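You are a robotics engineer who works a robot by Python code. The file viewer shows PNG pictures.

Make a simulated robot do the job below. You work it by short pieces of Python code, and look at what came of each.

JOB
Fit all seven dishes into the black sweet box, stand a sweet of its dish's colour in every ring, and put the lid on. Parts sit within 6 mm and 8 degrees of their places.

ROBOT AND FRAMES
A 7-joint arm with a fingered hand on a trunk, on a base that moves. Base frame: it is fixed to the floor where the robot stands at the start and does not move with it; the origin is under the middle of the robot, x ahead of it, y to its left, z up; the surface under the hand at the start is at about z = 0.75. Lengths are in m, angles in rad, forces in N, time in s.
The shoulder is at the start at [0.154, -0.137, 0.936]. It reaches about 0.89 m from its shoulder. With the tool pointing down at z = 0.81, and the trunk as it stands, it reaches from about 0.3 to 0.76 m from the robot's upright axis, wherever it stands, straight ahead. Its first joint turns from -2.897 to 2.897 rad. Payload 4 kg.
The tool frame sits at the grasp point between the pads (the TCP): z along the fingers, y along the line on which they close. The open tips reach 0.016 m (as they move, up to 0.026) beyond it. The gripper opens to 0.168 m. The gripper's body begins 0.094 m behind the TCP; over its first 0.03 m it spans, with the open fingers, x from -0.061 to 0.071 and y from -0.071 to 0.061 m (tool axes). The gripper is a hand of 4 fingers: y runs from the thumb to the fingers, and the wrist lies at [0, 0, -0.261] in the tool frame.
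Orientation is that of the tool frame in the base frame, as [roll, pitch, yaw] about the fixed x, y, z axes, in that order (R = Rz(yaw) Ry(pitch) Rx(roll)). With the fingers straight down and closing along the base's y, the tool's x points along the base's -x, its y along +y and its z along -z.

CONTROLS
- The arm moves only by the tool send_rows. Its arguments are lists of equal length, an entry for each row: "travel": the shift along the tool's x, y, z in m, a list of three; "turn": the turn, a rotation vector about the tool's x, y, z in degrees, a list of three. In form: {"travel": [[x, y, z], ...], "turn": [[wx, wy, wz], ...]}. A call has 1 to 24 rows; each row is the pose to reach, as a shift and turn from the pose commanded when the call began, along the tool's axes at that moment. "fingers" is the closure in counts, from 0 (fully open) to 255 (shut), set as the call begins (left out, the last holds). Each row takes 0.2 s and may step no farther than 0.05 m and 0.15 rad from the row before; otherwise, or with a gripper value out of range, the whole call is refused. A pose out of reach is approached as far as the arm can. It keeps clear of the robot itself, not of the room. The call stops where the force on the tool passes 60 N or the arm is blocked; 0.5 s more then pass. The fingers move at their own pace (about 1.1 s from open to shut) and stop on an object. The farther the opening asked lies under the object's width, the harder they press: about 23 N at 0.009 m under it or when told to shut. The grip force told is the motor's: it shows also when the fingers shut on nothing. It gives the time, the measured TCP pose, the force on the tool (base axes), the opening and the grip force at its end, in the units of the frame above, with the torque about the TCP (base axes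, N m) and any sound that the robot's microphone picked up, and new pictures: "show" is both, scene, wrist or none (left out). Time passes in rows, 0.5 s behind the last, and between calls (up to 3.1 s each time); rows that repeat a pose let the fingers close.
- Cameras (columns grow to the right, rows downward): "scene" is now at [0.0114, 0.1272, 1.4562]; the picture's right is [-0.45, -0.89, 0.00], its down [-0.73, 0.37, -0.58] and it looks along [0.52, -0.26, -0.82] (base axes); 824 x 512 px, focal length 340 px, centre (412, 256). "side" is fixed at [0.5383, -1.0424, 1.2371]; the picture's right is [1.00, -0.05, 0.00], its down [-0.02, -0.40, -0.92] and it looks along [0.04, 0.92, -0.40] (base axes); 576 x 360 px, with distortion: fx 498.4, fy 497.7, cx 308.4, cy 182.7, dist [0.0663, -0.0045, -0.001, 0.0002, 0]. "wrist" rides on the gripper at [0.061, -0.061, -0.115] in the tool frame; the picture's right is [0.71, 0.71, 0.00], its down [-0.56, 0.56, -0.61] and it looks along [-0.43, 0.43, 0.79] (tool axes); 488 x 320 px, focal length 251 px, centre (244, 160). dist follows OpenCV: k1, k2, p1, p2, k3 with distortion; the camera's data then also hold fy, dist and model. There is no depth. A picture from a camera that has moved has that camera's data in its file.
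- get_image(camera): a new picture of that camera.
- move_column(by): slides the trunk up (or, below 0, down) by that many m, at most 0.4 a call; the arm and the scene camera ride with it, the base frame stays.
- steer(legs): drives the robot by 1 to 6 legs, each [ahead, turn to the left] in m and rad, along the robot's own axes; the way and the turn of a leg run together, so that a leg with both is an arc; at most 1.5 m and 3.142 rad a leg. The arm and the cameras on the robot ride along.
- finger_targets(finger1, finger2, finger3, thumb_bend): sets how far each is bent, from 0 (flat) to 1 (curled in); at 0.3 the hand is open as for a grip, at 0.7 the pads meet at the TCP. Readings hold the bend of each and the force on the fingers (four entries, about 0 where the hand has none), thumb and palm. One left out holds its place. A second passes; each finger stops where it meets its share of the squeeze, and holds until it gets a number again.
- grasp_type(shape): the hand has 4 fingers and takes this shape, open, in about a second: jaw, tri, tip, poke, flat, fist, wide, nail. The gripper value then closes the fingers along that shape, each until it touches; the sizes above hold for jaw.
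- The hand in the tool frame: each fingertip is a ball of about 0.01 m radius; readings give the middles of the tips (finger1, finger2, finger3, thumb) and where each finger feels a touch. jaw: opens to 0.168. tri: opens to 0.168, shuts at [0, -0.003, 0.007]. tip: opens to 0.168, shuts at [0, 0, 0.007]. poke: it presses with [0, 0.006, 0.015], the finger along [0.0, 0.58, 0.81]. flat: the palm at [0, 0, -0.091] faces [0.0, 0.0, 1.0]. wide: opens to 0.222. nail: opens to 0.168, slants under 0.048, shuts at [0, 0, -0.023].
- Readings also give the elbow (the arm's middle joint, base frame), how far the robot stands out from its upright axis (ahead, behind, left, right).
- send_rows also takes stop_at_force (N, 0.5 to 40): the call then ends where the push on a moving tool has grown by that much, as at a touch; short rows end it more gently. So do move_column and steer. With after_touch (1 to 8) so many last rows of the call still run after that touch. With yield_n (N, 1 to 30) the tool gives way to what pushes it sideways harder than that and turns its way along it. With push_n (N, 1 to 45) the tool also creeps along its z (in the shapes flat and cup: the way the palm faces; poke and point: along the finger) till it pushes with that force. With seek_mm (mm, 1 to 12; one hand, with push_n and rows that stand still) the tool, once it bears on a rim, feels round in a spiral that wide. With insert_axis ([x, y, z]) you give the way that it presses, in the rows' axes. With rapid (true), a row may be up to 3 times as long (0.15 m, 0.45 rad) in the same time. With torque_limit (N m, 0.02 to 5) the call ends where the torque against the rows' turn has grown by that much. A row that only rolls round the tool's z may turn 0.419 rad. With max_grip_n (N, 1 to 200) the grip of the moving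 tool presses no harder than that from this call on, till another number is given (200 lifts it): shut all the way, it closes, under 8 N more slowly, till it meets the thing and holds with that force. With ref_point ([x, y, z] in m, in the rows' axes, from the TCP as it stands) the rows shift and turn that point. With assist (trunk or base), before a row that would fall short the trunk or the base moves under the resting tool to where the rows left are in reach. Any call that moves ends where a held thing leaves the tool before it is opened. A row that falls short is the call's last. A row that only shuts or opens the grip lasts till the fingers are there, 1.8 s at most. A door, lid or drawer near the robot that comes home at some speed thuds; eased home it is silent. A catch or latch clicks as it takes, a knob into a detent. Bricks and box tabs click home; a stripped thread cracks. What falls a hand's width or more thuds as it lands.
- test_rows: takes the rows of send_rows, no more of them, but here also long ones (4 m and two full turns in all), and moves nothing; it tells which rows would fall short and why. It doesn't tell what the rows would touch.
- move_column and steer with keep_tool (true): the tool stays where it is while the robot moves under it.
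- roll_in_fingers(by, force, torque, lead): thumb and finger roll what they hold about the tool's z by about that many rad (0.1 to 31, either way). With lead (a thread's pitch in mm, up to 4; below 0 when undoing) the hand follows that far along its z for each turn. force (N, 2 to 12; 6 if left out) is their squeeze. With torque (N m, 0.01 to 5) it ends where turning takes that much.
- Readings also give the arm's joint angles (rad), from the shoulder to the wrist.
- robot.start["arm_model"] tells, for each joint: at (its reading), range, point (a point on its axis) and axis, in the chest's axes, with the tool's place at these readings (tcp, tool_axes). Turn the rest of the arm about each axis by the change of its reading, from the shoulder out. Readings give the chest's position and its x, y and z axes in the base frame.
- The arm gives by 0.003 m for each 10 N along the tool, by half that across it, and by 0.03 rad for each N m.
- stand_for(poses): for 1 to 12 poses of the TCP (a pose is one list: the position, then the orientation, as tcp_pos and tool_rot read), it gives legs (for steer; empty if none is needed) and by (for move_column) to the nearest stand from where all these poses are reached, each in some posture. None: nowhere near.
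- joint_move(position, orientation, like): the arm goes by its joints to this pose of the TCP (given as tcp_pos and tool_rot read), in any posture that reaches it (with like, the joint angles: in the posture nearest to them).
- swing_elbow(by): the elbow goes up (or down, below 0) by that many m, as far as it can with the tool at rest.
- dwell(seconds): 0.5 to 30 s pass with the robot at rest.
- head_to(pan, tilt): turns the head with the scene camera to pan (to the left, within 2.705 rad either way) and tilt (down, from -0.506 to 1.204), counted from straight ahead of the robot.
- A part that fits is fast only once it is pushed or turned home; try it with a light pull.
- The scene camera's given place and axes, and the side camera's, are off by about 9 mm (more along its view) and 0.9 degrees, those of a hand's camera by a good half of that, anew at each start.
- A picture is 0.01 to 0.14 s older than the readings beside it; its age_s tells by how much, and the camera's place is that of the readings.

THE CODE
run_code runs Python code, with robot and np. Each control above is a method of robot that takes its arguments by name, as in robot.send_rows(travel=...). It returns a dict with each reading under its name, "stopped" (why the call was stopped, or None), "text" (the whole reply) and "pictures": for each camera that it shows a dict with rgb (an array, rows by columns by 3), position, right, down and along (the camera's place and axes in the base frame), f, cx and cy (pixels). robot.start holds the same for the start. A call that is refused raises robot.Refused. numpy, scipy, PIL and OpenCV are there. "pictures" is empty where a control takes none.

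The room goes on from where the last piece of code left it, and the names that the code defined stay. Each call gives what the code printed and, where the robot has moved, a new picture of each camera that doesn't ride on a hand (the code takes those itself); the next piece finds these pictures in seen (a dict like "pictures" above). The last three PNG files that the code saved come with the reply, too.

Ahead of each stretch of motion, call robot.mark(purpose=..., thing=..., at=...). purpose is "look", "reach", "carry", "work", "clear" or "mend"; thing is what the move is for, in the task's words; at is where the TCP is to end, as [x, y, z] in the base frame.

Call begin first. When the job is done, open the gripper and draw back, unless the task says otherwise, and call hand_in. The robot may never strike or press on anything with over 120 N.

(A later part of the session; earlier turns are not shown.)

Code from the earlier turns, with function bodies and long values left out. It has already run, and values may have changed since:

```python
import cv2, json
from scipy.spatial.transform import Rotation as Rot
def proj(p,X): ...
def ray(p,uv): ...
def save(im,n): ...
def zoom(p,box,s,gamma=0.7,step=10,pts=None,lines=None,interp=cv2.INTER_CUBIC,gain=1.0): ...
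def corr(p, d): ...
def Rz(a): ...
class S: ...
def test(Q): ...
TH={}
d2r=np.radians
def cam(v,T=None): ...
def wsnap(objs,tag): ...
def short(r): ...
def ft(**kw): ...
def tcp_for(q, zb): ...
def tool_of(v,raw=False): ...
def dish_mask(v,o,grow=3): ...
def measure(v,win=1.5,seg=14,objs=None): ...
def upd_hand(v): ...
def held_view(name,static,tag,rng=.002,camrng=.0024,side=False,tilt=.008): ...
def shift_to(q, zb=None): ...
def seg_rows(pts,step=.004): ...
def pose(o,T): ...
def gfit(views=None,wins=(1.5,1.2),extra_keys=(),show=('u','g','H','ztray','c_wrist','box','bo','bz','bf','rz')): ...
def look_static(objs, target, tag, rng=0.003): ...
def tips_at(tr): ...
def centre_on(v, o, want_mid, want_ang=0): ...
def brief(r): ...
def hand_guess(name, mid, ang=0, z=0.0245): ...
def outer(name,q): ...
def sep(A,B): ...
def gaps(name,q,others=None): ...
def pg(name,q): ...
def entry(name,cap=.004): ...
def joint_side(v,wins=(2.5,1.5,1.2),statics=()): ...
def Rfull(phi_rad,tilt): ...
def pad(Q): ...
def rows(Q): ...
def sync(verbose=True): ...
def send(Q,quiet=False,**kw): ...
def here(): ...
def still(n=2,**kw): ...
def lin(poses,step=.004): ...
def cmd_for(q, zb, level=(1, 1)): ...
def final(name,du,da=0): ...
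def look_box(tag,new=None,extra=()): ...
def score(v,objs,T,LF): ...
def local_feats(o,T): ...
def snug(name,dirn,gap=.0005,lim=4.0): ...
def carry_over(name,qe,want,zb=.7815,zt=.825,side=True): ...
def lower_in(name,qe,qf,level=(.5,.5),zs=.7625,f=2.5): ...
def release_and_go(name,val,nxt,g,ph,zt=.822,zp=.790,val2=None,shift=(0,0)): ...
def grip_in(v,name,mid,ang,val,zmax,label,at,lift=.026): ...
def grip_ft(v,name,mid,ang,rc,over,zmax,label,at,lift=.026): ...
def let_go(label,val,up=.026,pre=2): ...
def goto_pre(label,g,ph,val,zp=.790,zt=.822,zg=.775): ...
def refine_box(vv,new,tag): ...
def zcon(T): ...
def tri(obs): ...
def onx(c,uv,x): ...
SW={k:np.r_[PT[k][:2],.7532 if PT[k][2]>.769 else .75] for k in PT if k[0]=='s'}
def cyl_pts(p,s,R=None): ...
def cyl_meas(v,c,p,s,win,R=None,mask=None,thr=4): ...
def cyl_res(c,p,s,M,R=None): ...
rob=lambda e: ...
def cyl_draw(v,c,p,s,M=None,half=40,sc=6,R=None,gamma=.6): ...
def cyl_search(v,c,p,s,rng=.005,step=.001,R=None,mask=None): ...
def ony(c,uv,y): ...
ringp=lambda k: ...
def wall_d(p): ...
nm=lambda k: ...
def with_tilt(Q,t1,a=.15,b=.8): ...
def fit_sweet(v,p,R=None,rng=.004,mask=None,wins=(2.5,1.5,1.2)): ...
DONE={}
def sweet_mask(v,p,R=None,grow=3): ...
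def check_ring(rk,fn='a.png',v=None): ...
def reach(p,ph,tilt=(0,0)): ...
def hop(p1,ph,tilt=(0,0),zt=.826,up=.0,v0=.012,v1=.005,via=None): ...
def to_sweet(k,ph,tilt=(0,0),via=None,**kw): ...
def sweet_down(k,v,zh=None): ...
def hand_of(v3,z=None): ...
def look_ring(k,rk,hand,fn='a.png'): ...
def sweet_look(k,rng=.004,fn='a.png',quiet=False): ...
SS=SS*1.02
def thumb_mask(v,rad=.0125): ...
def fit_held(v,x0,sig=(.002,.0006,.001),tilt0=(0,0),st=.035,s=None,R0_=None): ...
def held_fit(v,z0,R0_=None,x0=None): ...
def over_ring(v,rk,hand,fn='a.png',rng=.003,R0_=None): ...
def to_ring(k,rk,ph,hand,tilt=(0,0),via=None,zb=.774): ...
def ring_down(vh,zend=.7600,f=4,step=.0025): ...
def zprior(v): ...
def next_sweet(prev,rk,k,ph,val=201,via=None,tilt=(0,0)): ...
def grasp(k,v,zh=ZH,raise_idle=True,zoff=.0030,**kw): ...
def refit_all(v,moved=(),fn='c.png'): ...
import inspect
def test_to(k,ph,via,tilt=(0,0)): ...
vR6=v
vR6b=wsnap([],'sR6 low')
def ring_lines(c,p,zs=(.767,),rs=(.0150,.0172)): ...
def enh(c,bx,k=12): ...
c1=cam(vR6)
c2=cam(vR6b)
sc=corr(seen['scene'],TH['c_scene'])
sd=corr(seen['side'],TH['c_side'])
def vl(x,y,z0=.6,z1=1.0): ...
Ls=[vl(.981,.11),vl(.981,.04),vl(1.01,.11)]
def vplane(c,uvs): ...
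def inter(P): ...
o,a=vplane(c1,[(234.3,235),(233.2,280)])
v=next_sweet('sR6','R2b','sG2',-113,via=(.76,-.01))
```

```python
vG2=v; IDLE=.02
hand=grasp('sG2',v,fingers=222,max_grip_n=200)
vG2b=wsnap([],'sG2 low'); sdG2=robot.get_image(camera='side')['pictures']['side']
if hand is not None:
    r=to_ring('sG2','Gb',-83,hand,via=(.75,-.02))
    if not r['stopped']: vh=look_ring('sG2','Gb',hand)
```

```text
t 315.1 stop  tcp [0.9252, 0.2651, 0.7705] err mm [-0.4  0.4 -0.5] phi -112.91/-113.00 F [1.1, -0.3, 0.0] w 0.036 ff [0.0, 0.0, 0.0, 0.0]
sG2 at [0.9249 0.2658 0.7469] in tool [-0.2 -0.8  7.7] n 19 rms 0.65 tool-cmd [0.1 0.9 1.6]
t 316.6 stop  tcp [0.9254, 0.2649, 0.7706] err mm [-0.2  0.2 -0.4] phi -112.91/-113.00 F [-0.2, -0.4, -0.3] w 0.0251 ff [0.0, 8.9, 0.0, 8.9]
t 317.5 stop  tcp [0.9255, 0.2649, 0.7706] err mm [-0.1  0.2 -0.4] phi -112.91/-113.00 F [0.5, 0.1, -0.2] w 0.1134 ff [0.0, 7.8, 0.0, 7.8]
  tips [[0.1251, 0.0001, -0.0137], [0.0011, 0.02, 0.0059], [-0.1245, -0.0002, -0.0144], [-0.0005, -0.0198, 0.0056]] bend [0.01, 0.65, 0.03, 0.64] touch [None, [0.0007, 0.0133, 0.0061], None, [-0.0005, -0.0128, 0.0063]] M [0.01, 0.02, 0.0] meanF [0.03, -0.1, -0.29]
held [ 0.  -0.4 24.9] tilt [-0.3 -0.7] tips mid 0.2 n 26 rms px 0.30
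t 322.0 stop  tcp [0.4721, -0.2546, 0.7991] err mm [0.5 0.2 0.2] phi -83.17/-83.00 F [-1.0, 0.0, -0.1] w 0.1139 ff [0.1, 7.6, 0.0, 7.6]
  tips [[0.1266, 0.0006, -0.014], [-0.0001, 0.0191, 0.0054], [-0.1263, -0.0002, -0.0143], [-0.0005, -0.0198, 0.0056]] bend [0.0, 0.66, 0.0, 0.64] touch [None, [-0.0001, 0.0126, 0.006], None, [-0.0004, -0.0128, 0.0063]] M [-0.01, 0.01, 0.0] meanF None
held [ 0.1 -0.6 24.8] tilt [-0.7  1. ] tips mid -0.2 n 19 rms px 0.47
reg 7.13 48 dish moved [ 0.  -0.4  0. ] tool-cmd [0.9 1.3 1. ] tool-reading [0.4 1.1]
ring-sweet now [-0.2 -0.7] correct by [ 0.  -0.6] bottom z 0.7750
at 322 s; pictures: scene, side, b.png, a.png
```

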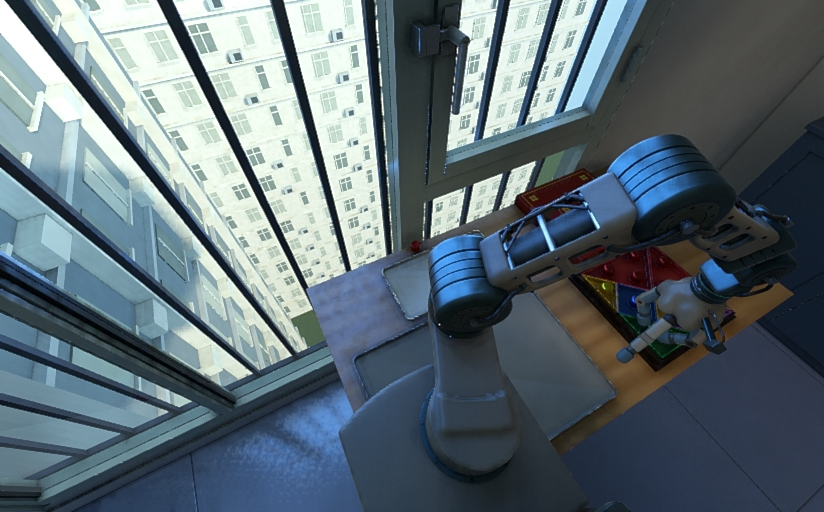

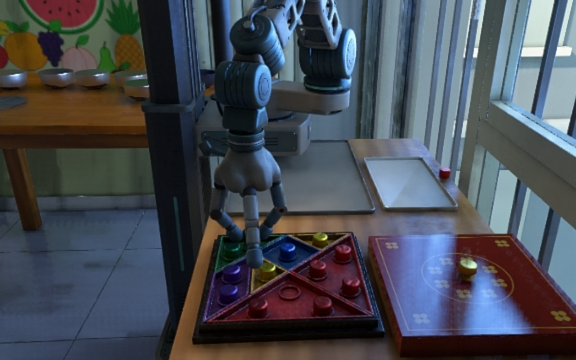

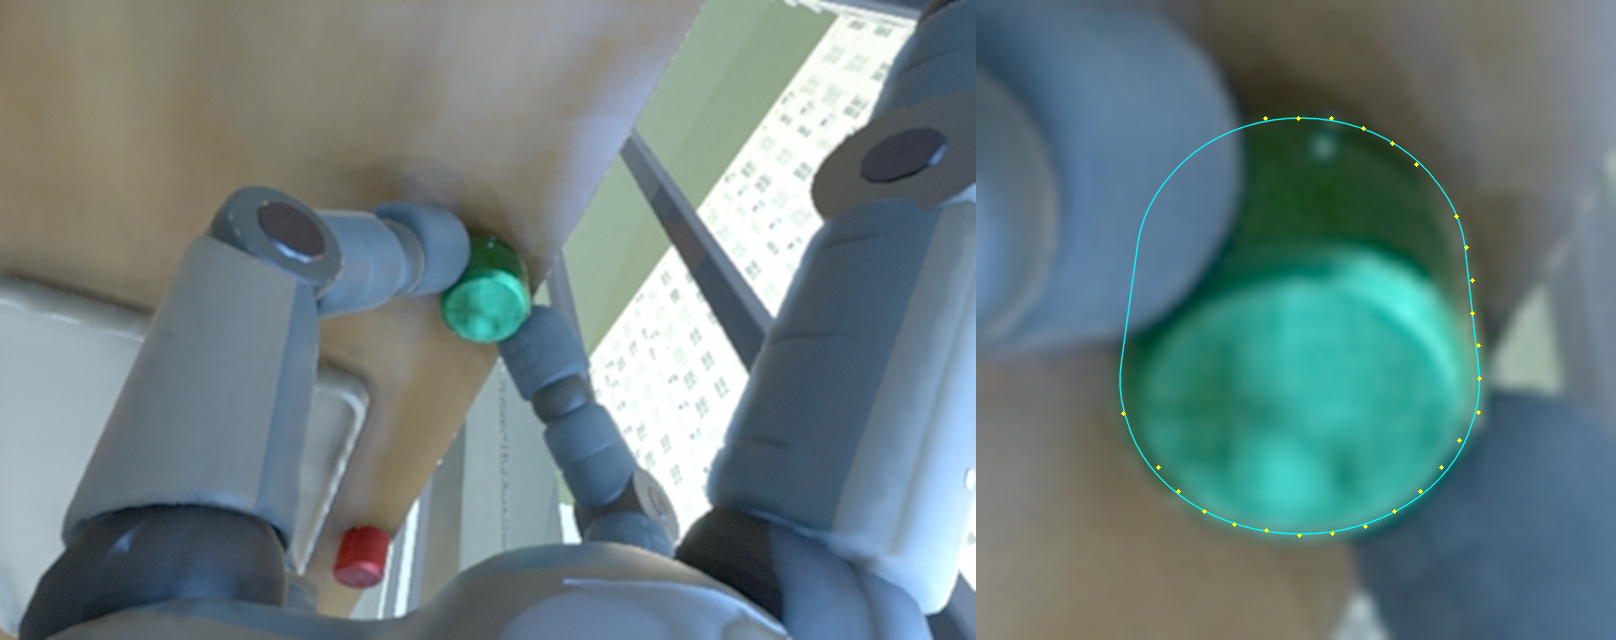

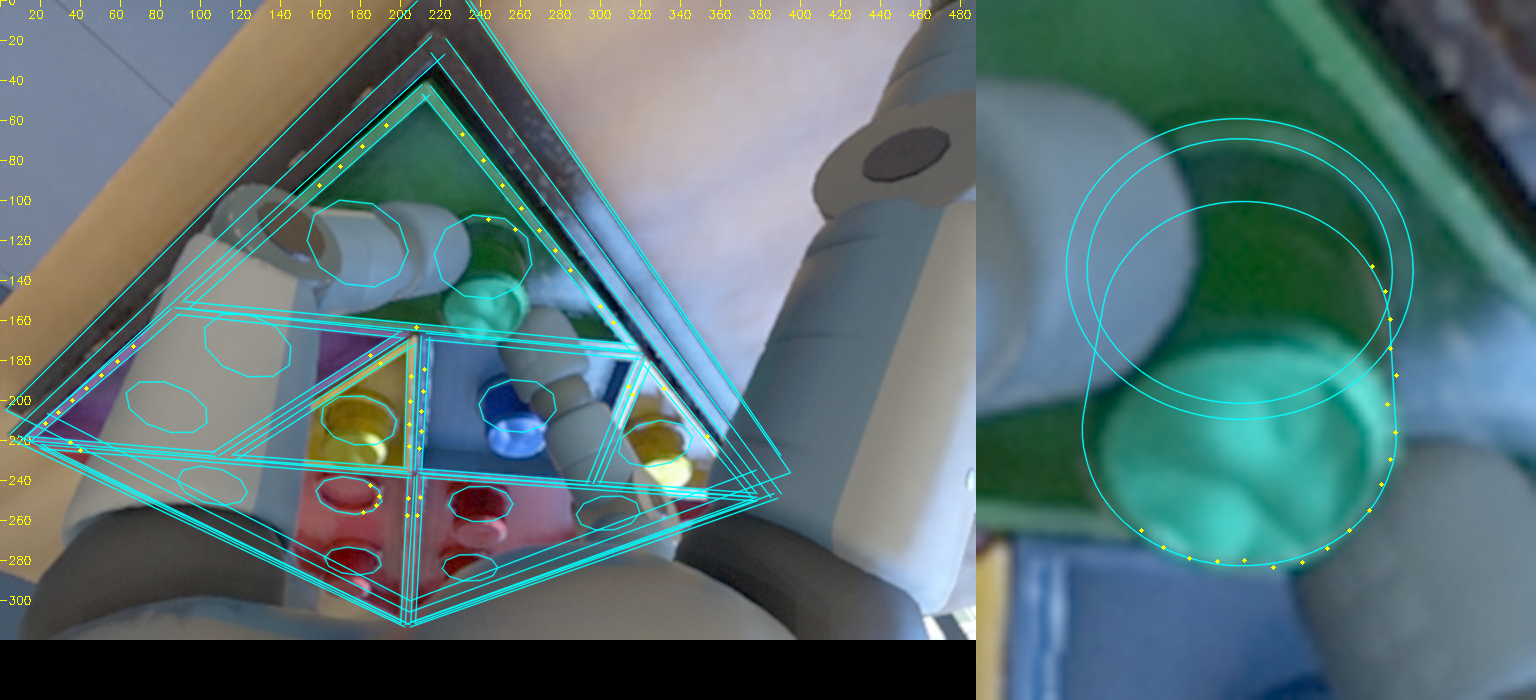

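```python
vh['err']=np.array([.0,-.0005])
r=ring_down(vh)
sdGb=robot.get_image(camera='side')['pictures']['side']; rGb=r
save(zoom(sdGb,(195,125,305,275),7,.55),'a.png')
```

```text
t 324.1 stop stopped in row 7: the force on the tool changed by as much a tcp [0.4722, -0.254, 0.7858] err mm [0.9 1.2 0.1] phi -83.17/-83.00 F [-0.2, -0.2, 1.6] w 0.1139 ff [0.1, 8.3, 0.0, 7.9]
  tips [[0.1266, 0.0006, -0.014], [-0.0001, 0.0191, 0.0054], [-0.1263, -0.0002, -0.0143], [-0.0005, -0.0198, 0.0056]] bend [0.0, 0.66, 0.0, 0.64] touch [None, [0.0006, 0.0127, 0.0065], None, [-0.0004, -0.0131, 0.006]] M [-0.01, -0.01, 0.01] meanF None
bottom by the reading 0.7620
at 324 s; pictures: scene, side, a.png
```

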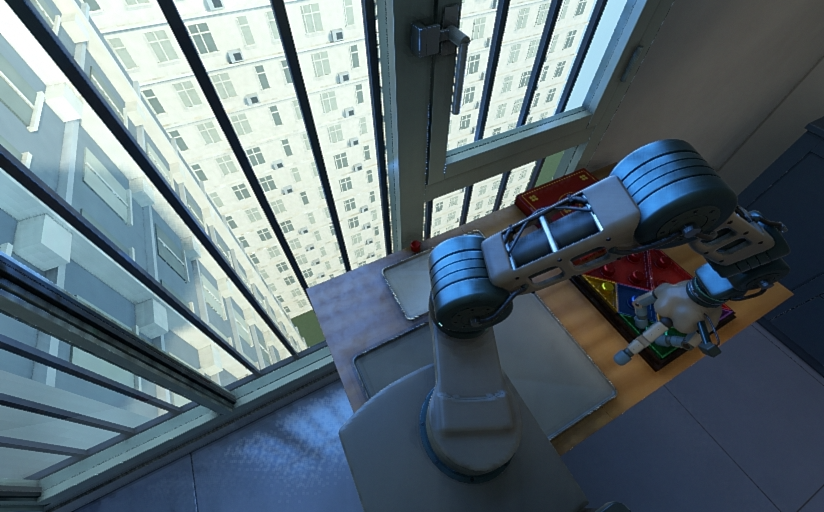

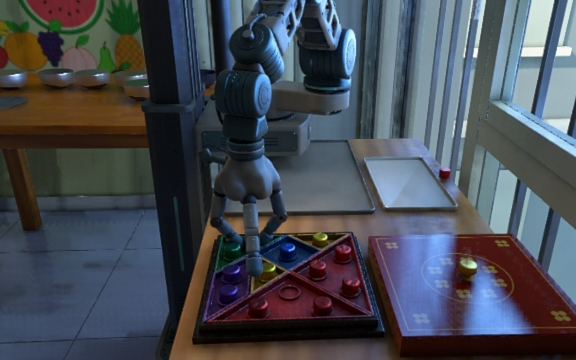

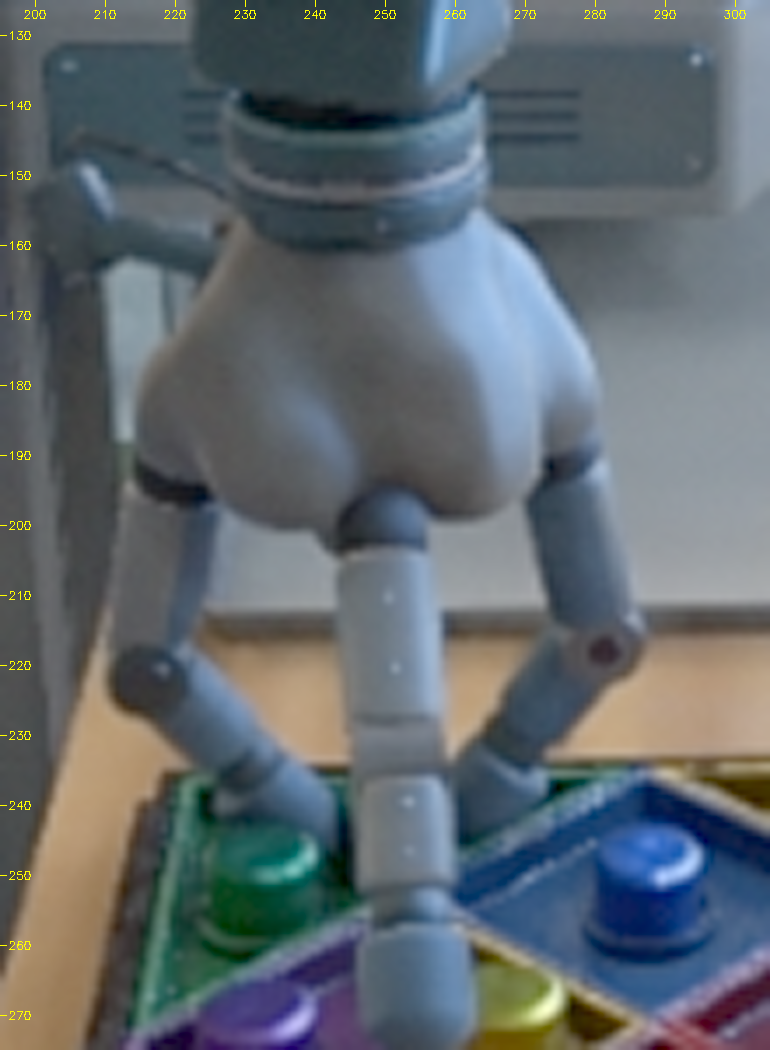

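```python
sd=corr(sdGb,TH['c_side']); Rr=Rot.from_euler('xyz',rGb['tool_rot']).as_matrix(); tp=np.array(rGb['tcp_pos'])
def inplane(c,uv,R,t,ax=0,off=0):
    d=ray(c,uv)[0]; o=np.array(c['position']); n=R[:,ax]; s=((t-o)@n+off)/(d@n); return R.T@(o+s*d-t)
for nm_,uv in dict(f2_knuckle=(281.3,217.8),f2_knuckle_out=(287.2,217),th_knuckle=(216.3,222.5),th_out=(210.5,222),f2_base=(275.5,188),th_base=(220.5,191.5),palm_r=(280.6,181),palm_l=(214.5,184),f2_dist=(268,232.5),th_dist=(230.5,236),ring_l=(227,146),ring_r=(264.5,144),j7_l=(222.5,130),j7_r=(268,128),cam=(200,155)).items():
    print(nm_,(inplane(sd,np.array([uv],float),Rr,tp)*1000).round(1))
for vv in (vG2,vG2b,vR6):
    Rt,tt=tool_of(vv); p,M,e=fit_sweet(vv,SW['sR5']+[0.002,0,-.0025],rng=.005); print('sR5',p.round(4),len(M[0]),round(e,2),'in TCP terms',(p-tt+vv['r']['tcp_pos']).round(4))
c1=cam(vG2); c2=cam(vG2b)
def hl(x,z,y0=-.05,y1=.2): return np.c_[np.full(20,x),np.linspace(y0,y1,20),np.full(20,z)]
Ls=[vl(.9745,.109),vl(.9745,.042),vl(1.0,.109),hl(.903,.759),hl(.942,.7465)]
save(zoom(c1,(140,150,300,320),6,.7,10,lines=[proj(c1,L) for L in Ls]),'a.png')
save(zoom(c2,(140,150,300,320),6,.7,10,lines=[proj(c2,L) for L in Ls]),'b.png')
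```

```text
f2_knuckle [ -0.   55.4 -33.1]
f2_knuckle_out [ -0.   65.9 -33.9]
th_knuckle [ -0.  -57.5 -32.8]
th_out [ -0.  -67.2 -34.6]
f2_base [ -0.   46.  -91.7]
th_base [ -0.  -47.  -91.3]
palm_r [  -0.    54.9 -104.3]
palm_l [   0.   -56.  -105.7]
f2_dist [-0.  31.3 -5.4]
th_dist [ -0.  -34.7  -4. ]
ring_l [  -0.   -31.8 -171.8]
ring_r [  -0.    29.1 -172.4]
j7_l [  -0.   -37.4 -199.2]
j7_r [  -0.    35.4 -199.6]
cam [  -0.   -75.6 -158.4]
sR5 [0.9298 0.0872 0.7465] 14 0.96 in TCP terms [0.9307 0.0858 0.7457]
sR5 [0.9314 0.0866 0.7465] 6 0.28 in TCP terms [0.931  0.0861 0.7445]
numpy/_core/fromnumeric.py:3860: RuntimeWarning: Mean of empty slice.
  return _methods._mean(a, axis=axis, dtype=dtype,
numpy/_core/_methods.py:144: RuntimeWarning: invalid value encountered in scalar divide
  ret = ret.dtype.type(ret / rcount)
Traceback (most recent call last):
  File "code147", line 7, in <module>
    Rt,tt=tool_of(vv); p,M,e=fit_sweet(vv,SW['sR5']+[0.002,0,-.0025],rng=.005); print('sR5',p.round(4),len(M[0]),round(e,2),'in TCP terms',(p-tt+vv['r']['tcp_pos']).round(4))
                                                                                                           ~^^^
TypeError: 'NoneType' object is not subscriptable
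at 324 s; pictures: none, as the robot has not moved
```

```python
c1=cam(vG2); c2=cam(vG2b)
def hl(x,z,y0=-.05,y1=.2): return np.c_[np.full(20,x),np.linspace(y0,y1,20),np.full(20,z)]
Ls=[vl(.9745,.109),vl(.9745,.042),vl(1.0,.109),hl(.903,.759),hl(.942,.7465)]
def hull(c,p): h=cv2.convexHull(proj(c,cyl_pts(p,SS)).astype(np.float32))[:,0]; return np.r_[h,h[:1]]
save(zoom(c1,(140,150,300,320),6,.7,10,lines=[proj(c1,L) for L in Ls]+[hull(c1,np.array([.9298,.0872,.7465]))]),'a.png')
save(zoom(c2,(140,150,300,320),6,.7,10,lines=[proj(c2,L) for L in Ls]+[hull(c2,np.array([.9314,.0866,.7465]))]),'b.png')
print([k for k in rGb.keys()])
print({k:robot.start[k] for k in robot.start if k not in ('pictures','text','arm_model')})
```

```text
['stopped', 'text', 'clock', 'tcp_pos', 'tool_rot', 'force', 'moment', 'gripper_width', 'gripper_force', 'shape', 'bend', 'finger forces', 'fingertips', 'touch', 'joint angles', 'elbow', "joints allow a turn about the tool's z of", 'trunk travel left (down, up)', 'robot x, y, heading', 'stands out', 'chest position', 'chest axes', 'head pan, tilt', 'stopped in row 7', 'pictures']
{'stopped': None, 'clock': 0.0, 'tcp_pos': [0.3967, -0.1107, 0.9998], 'tool_rot': [-3.14, 0.0, 3.14], 'force': [-0.4, 0.1, -0.1], 'moment': [-0.03, -0.03, 0.03], 'gripper_width': 0.1681, 'gripper_force': 0.1, 'shape': 'jaw', 'bend': [0.3, 0.3, 0.3, 0.3], 'finger forces': [0.0, 0.0, 0.0, 0.1, 0.0, 0.1], 'fingertips': [[0.0931, -0.0005, 0.0074], [-0.0001, 0.093, 0.0072], [-0.0931, 0.0003, 0.0069], [0.0005, -0.0928, 0.0072]], 'joint angles': [0.972, -1.082, -0.3, 2.053, 0.0, 1.389, -1.461], 'elbow': [0.1118, -0.1407, 1.2767], 'trunk travel left (down, up)': [-0.5, 0.09], 'robot x, y, heading': [-0.0001, 0.001, 0.0], 'stands out': [0.502, 0.255, 0.267, 0.267], 'chest position':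 [-0.0013, 0.0006, 1.0159], 'chest axes': [[1.0, 0.0, 0.0], [0.0, 1.0, 0.0], [0.0, 0.0, 1.0]], 'head pan, tilt': [-0.466, 0.955]}
at 324 s; pictures: a.png, b.png
```

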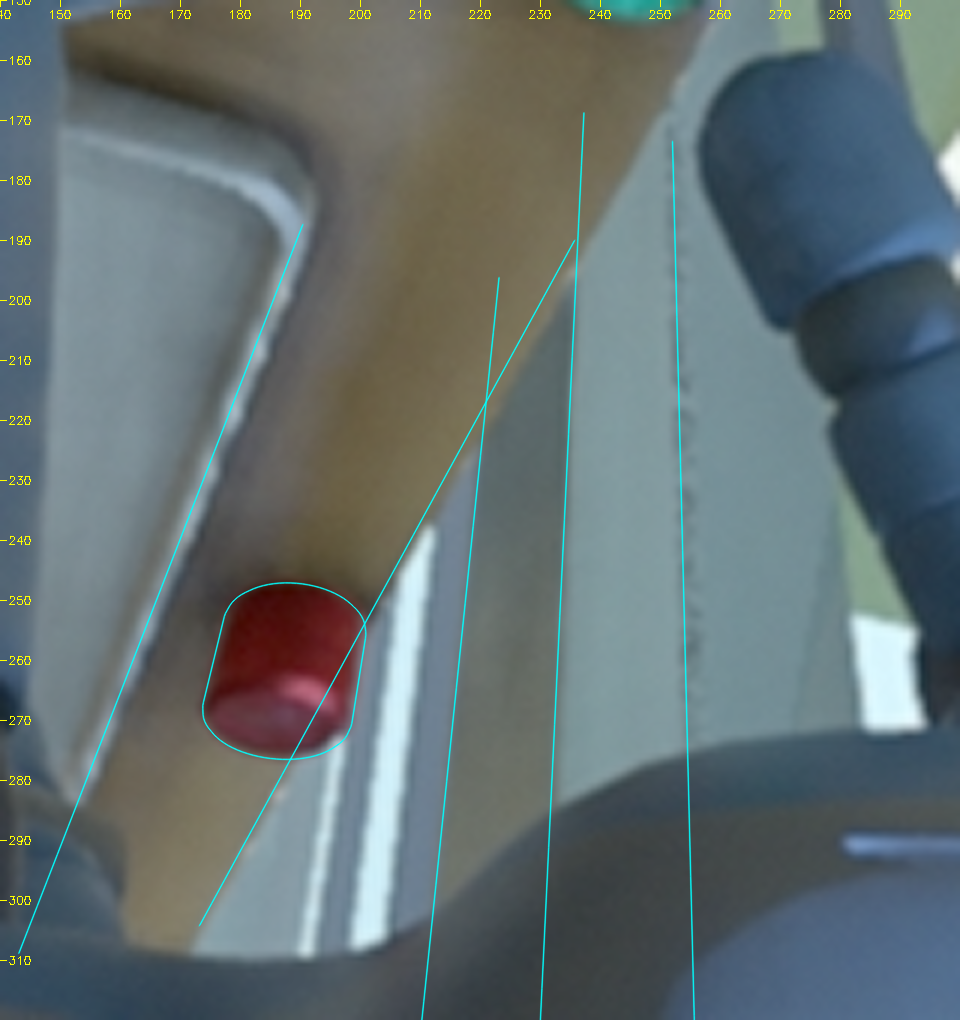

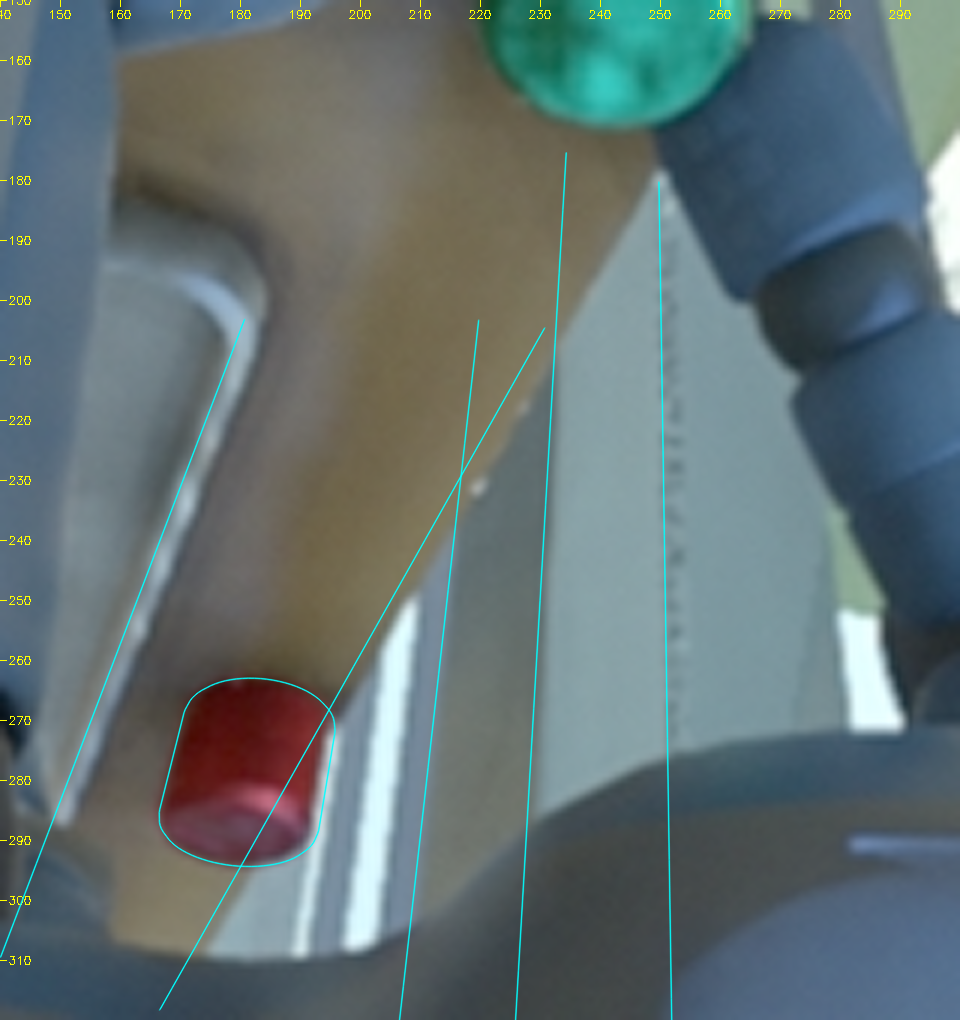

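```python
for p,ph,r in S.log:
    if 150<r['clock']<193:
        t=np.array(r['fingertips'])*1000; print(r['clock'],p.round(4),round(ph),'f2',t[1].round(1),'th',t[3].round(1),'b',r['bend'],'ff',r['finger forces'][1],r['finger forces'][4],'w',r['gripper_width'])
V=[x for x in globals().values() if isinstance(x,dict) and 'tag' in x and 'r' in x]
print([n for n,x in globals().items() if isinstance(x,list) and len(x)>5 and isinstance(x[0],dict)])
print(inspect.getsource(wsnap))
```

```text
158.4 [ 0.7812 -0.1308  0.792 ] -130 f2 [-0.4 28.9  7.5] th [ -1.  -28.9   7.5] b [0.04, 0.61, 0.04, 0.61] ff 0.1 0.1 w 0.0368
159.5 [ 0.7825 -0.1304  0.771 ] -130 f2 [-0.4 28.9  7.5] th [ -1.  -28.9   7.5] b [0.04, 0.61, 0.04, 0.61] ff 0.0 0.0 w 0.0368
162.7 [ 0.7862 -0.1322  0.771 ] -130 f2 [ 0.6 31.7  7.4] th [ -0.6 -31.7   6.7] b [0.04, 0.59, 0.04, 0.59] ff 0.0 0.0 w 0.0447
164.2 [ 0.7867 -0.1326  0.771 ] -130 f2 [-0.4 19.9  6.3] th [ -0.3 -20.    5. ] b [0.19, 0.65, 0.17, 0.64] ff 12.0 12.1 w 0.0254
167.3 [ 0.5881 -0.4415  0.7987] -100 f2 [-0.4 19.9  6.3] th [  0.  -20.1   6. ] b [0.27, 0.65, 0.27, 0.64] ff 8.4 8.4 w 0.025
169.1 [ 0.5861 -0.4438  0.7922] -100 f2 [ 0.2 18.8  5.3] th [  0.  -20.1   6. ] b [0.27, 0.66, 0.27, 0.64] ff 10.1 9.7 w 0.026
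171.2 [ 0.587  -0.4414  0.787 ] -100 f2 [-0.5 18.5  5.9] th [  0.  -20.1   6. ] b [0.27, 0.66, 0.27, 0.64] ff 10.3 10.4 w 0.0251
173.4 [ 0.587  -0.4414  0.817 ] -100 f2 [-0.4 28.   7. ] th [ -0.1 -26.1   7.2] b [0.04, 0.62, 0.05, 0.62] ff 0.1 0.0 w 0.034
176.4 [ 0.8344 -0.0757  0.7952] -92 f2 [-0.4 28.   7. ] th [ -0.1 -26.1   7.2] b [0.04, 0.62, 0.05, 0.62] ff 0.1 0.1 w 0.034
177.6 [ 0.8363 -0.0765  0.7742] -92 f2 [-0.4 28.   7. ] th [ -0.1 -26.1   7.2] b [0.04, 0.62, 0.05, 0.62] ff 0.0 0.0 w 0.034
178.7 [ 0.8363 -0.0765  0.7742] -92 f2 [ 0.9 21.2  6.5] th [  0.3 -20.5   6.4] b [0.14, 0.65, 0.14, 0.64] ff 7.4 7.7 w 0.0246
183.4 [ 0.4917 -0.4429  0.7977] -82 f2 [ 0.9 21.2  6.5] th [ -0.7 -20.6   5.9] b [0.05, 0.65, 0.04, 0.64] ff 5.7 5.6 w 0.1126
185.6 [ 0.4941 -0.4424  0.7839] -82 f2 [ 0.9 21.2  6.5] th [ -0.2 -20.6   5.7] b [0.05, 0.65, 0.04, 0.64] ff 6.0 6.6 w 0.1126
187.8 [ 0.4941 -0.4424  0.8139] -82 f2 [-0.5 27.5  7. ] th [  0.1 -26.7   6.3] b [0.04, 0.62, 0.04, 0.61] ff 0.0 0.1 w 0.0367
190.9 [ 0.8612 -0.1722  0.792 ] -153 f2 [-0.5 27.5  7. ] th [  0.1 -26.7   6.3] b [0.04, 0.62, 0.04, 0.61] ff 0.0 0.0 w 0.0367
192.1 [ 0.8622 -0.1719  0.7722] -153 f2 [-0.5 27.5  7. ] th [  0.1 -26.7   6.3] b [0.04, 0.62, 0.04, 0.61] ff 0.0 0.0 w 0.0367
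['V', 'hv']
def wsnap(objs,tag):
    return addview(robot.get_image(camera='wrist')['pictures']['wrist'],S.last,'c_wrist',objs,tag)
at 324 s; pictures: none, as the robot has not moved
```

```python
ok=let_go(nm('sG2'),204,up=.040); print(ok)
if ok:
    DONE['Gb']='sG2'; vc=check_ring('Gb','b.png')
    SW['sR5']=np.array([.9305,.0865,.749])
    robot.mark(purpose='reach',thing=nm('sR5'),at=[.9305,.0865,.772])
    r=ft(finger1=1.0,finger2=.605,finger3=0.0,thumb_bend=.605)
    vcurl=wsnap([],'curl'); sdc=robot.get_image(camera='side')['pictures']['side']; rcurl=r
    save(zoom(vcurl['p'],(0,0,488,320),3,.6,20),'a.png'); save(zoom(sdc,(190,105,305,255),7,.55),'c.png')
```

```text
t 326.4 stop  tcp [0.471, -0.2549, 0.8255] err mm [-0.3  0.3 -0.2] phi -83.17/-83.00 F [-0.8, 1.2, 0.1] w 0.0346 ff [0.1, 0.1, 0.1, 0.0]
  tips [[0.1241, 0.0001, -0.0131], [-0.0006, 0.0267, 0.0067], [-0.1247, 0.0001, -0.0134], [-0.0002, -0.0269, 0.0062]] bend [0.04, 0.62, 0.03, 0.62] touch None M [-0.04, -0.01, 0.02] meanF None
True
Gb sweet - ring mm [-0.8 -1. ] n 19 rms 0.94 dish moved [-0.3  0.5  0. ]
t 327.7 stop  tcp [0.471, -0.2549, 0.8255] err mm [-0.3  0.3 -0.2] phi -83.17/-83.00 F [-0.4, 0.0, -0.7] w 0.0779 ff [0.0, 0.0, 0.1, 0.1]
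  tips [[0.087, -0.0002, 0.0096], [0.0005, 0.0295, 0.0077], [-0.1285, -0.0004, -0.0166], [0.0001, -0.0296, 0.0055]] bend [0.32, 0.6, 0.0, 0.59] touch None M [-0.01, -0.05, 0.0] meanF [0.0, -0.13, 0.13]
at 328 s; pictures: scene, side, b.png, a.png, c.png
```

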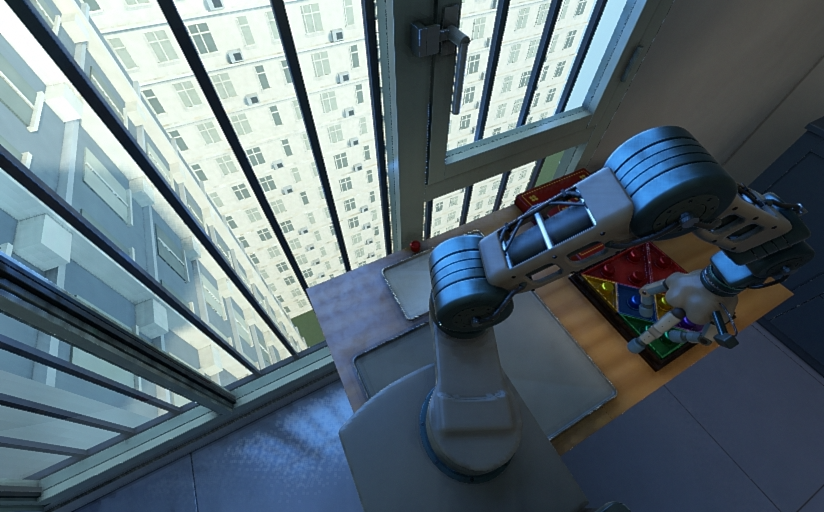

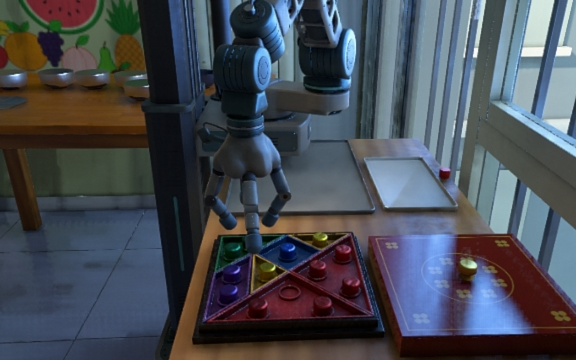

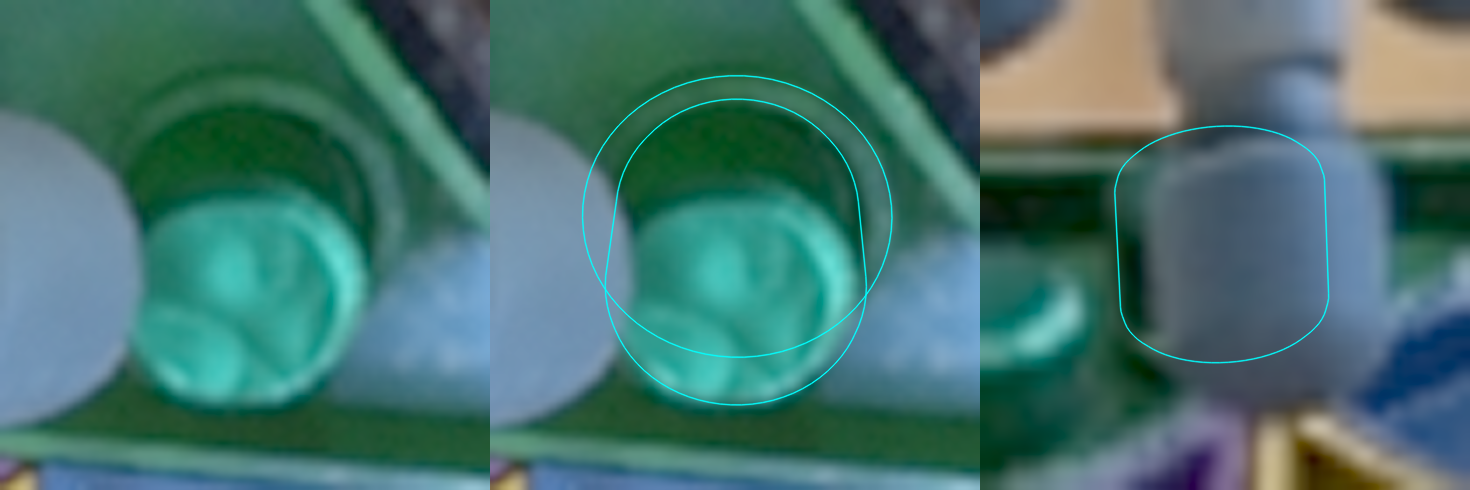

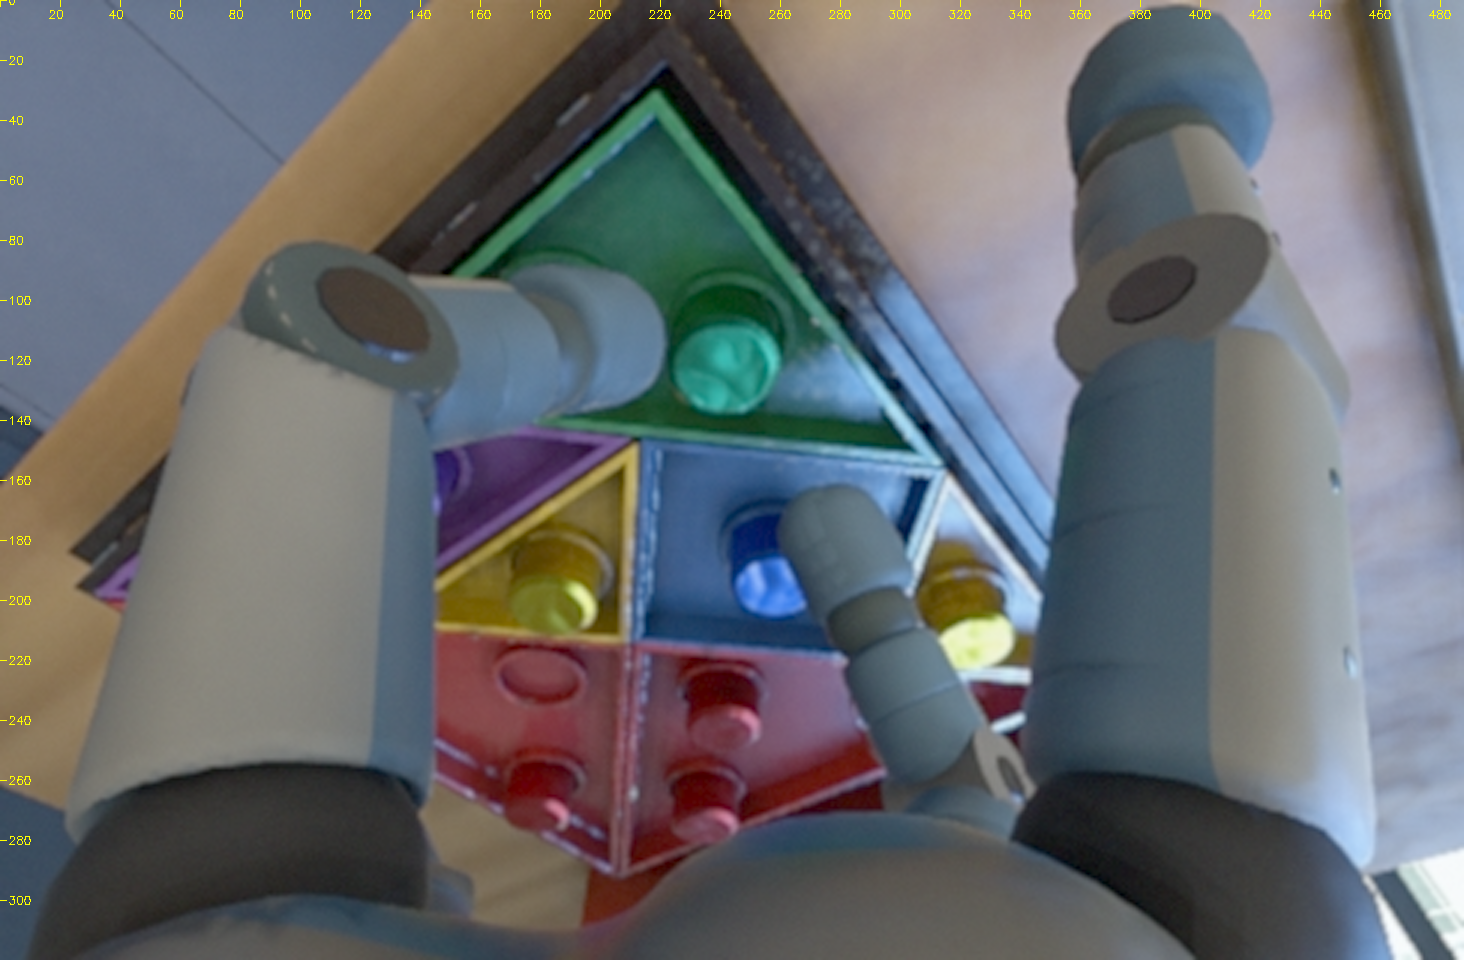

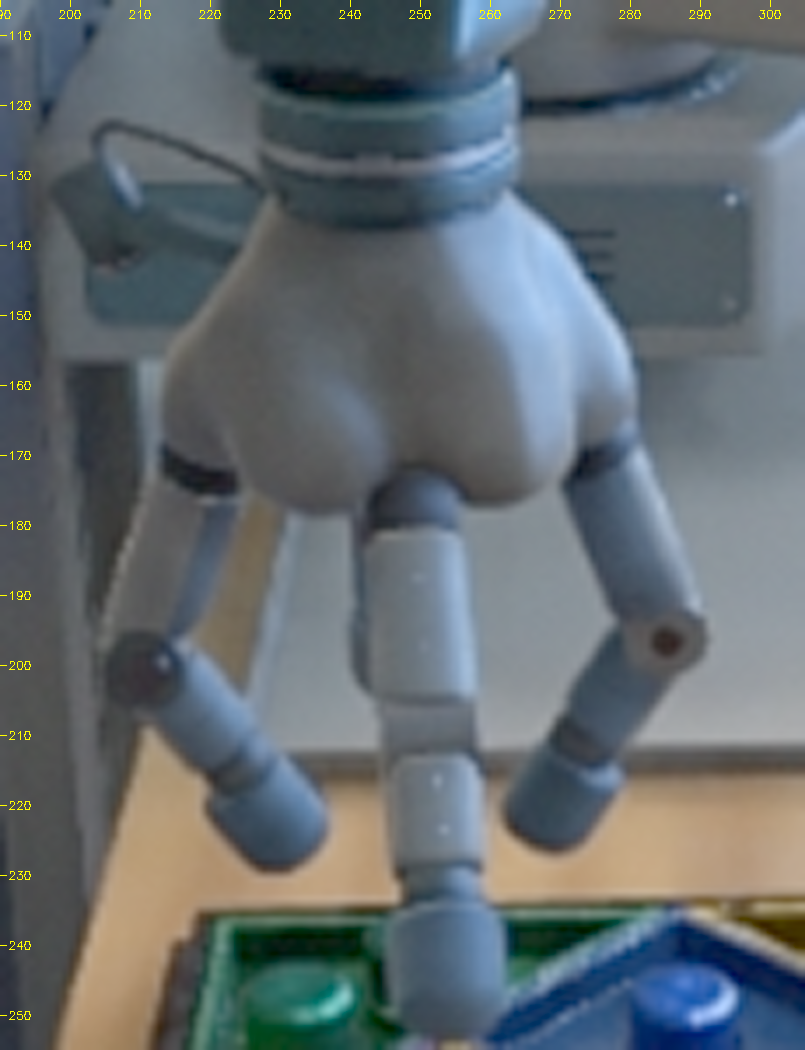

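```python
g=robot.get_image(camera='wrist'); print({k:g[k] for k in g if k not in('pictures',)})
save(zoom(g['pictures']['wrist'],(0,0,488,320),2,.6,20),'a.png')
```

```text
{'stopped': None, 'text': 'taken', 'taken': ''}
at 328 s; pictures: a.png
```

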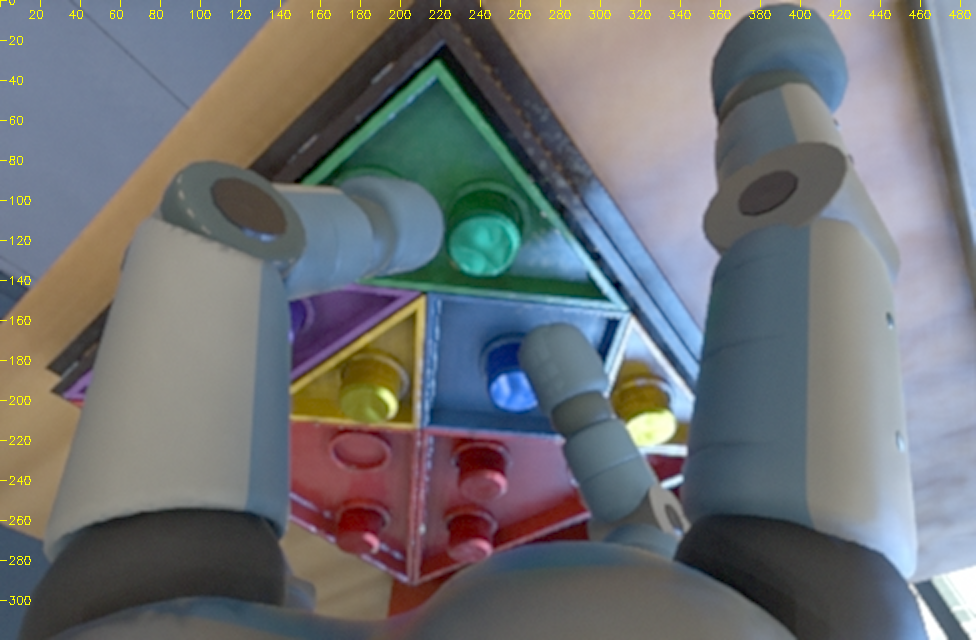

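```python
AL=d2r(22); TH_L=d2r(10); U=np.array([np.cos(AL),np.sin(AL)]); TILT5=TH_L*np.array([U[1],-U[0]])
pre=np.r_[SW['sR5'][:2]-.07*U,.806]
Q=hop(pre,-158,TILT5); Q=np.array(Q); print(len(Q))
e=Q[-1].copy(); e[:3]=[.9295,.086,.772]; test(np.vstack([Q,e]))
robot.mark(purpose='reach',thing=nm('sR5'),at=[.9305,.0865,.772])
r=send(Q); short(r)
vpre=wsnap([],'pre'); save(zoom(vpre['p'],(0,0,488,320),2,.6,20),'a.png')
save(zoom(robot.get_image(camera='side')['pictures']['side'],(350,40,510,220),6,.6),'c.png')
```

```text
14
every row is in reach
fingertips at the last pose, as now bent (base frame): [[1.011, 0.119, 0.777], [0.942, 0.059, 0.766], [0.809, 0.037, 0.767], [0.919, 0.114, 0.767]]
t 331.0 stop  tcp [0.8652, 0.061, 0.8059] err mm [-0.4  0.7 -0.1] phi -158.00/-158.00 F [-0.2, 0.6, 1.0] w 0.0281 ff [0.0, 0.0, 0.0, 0.0]
  tips [[-0.0193, -0.0005, -0.0173], [0.0005, 0.0295, 0.0077], [-0.1285, -0.0004, -0.0166], [0.0001, -0.0296, 0.0055]] bend [0.85, 0.6, 0.0, 0.59] touch None M [-0.02, -0.01, 0.01] meanF None
at 331 s; pictures: scene, side, a.png, c.png
```

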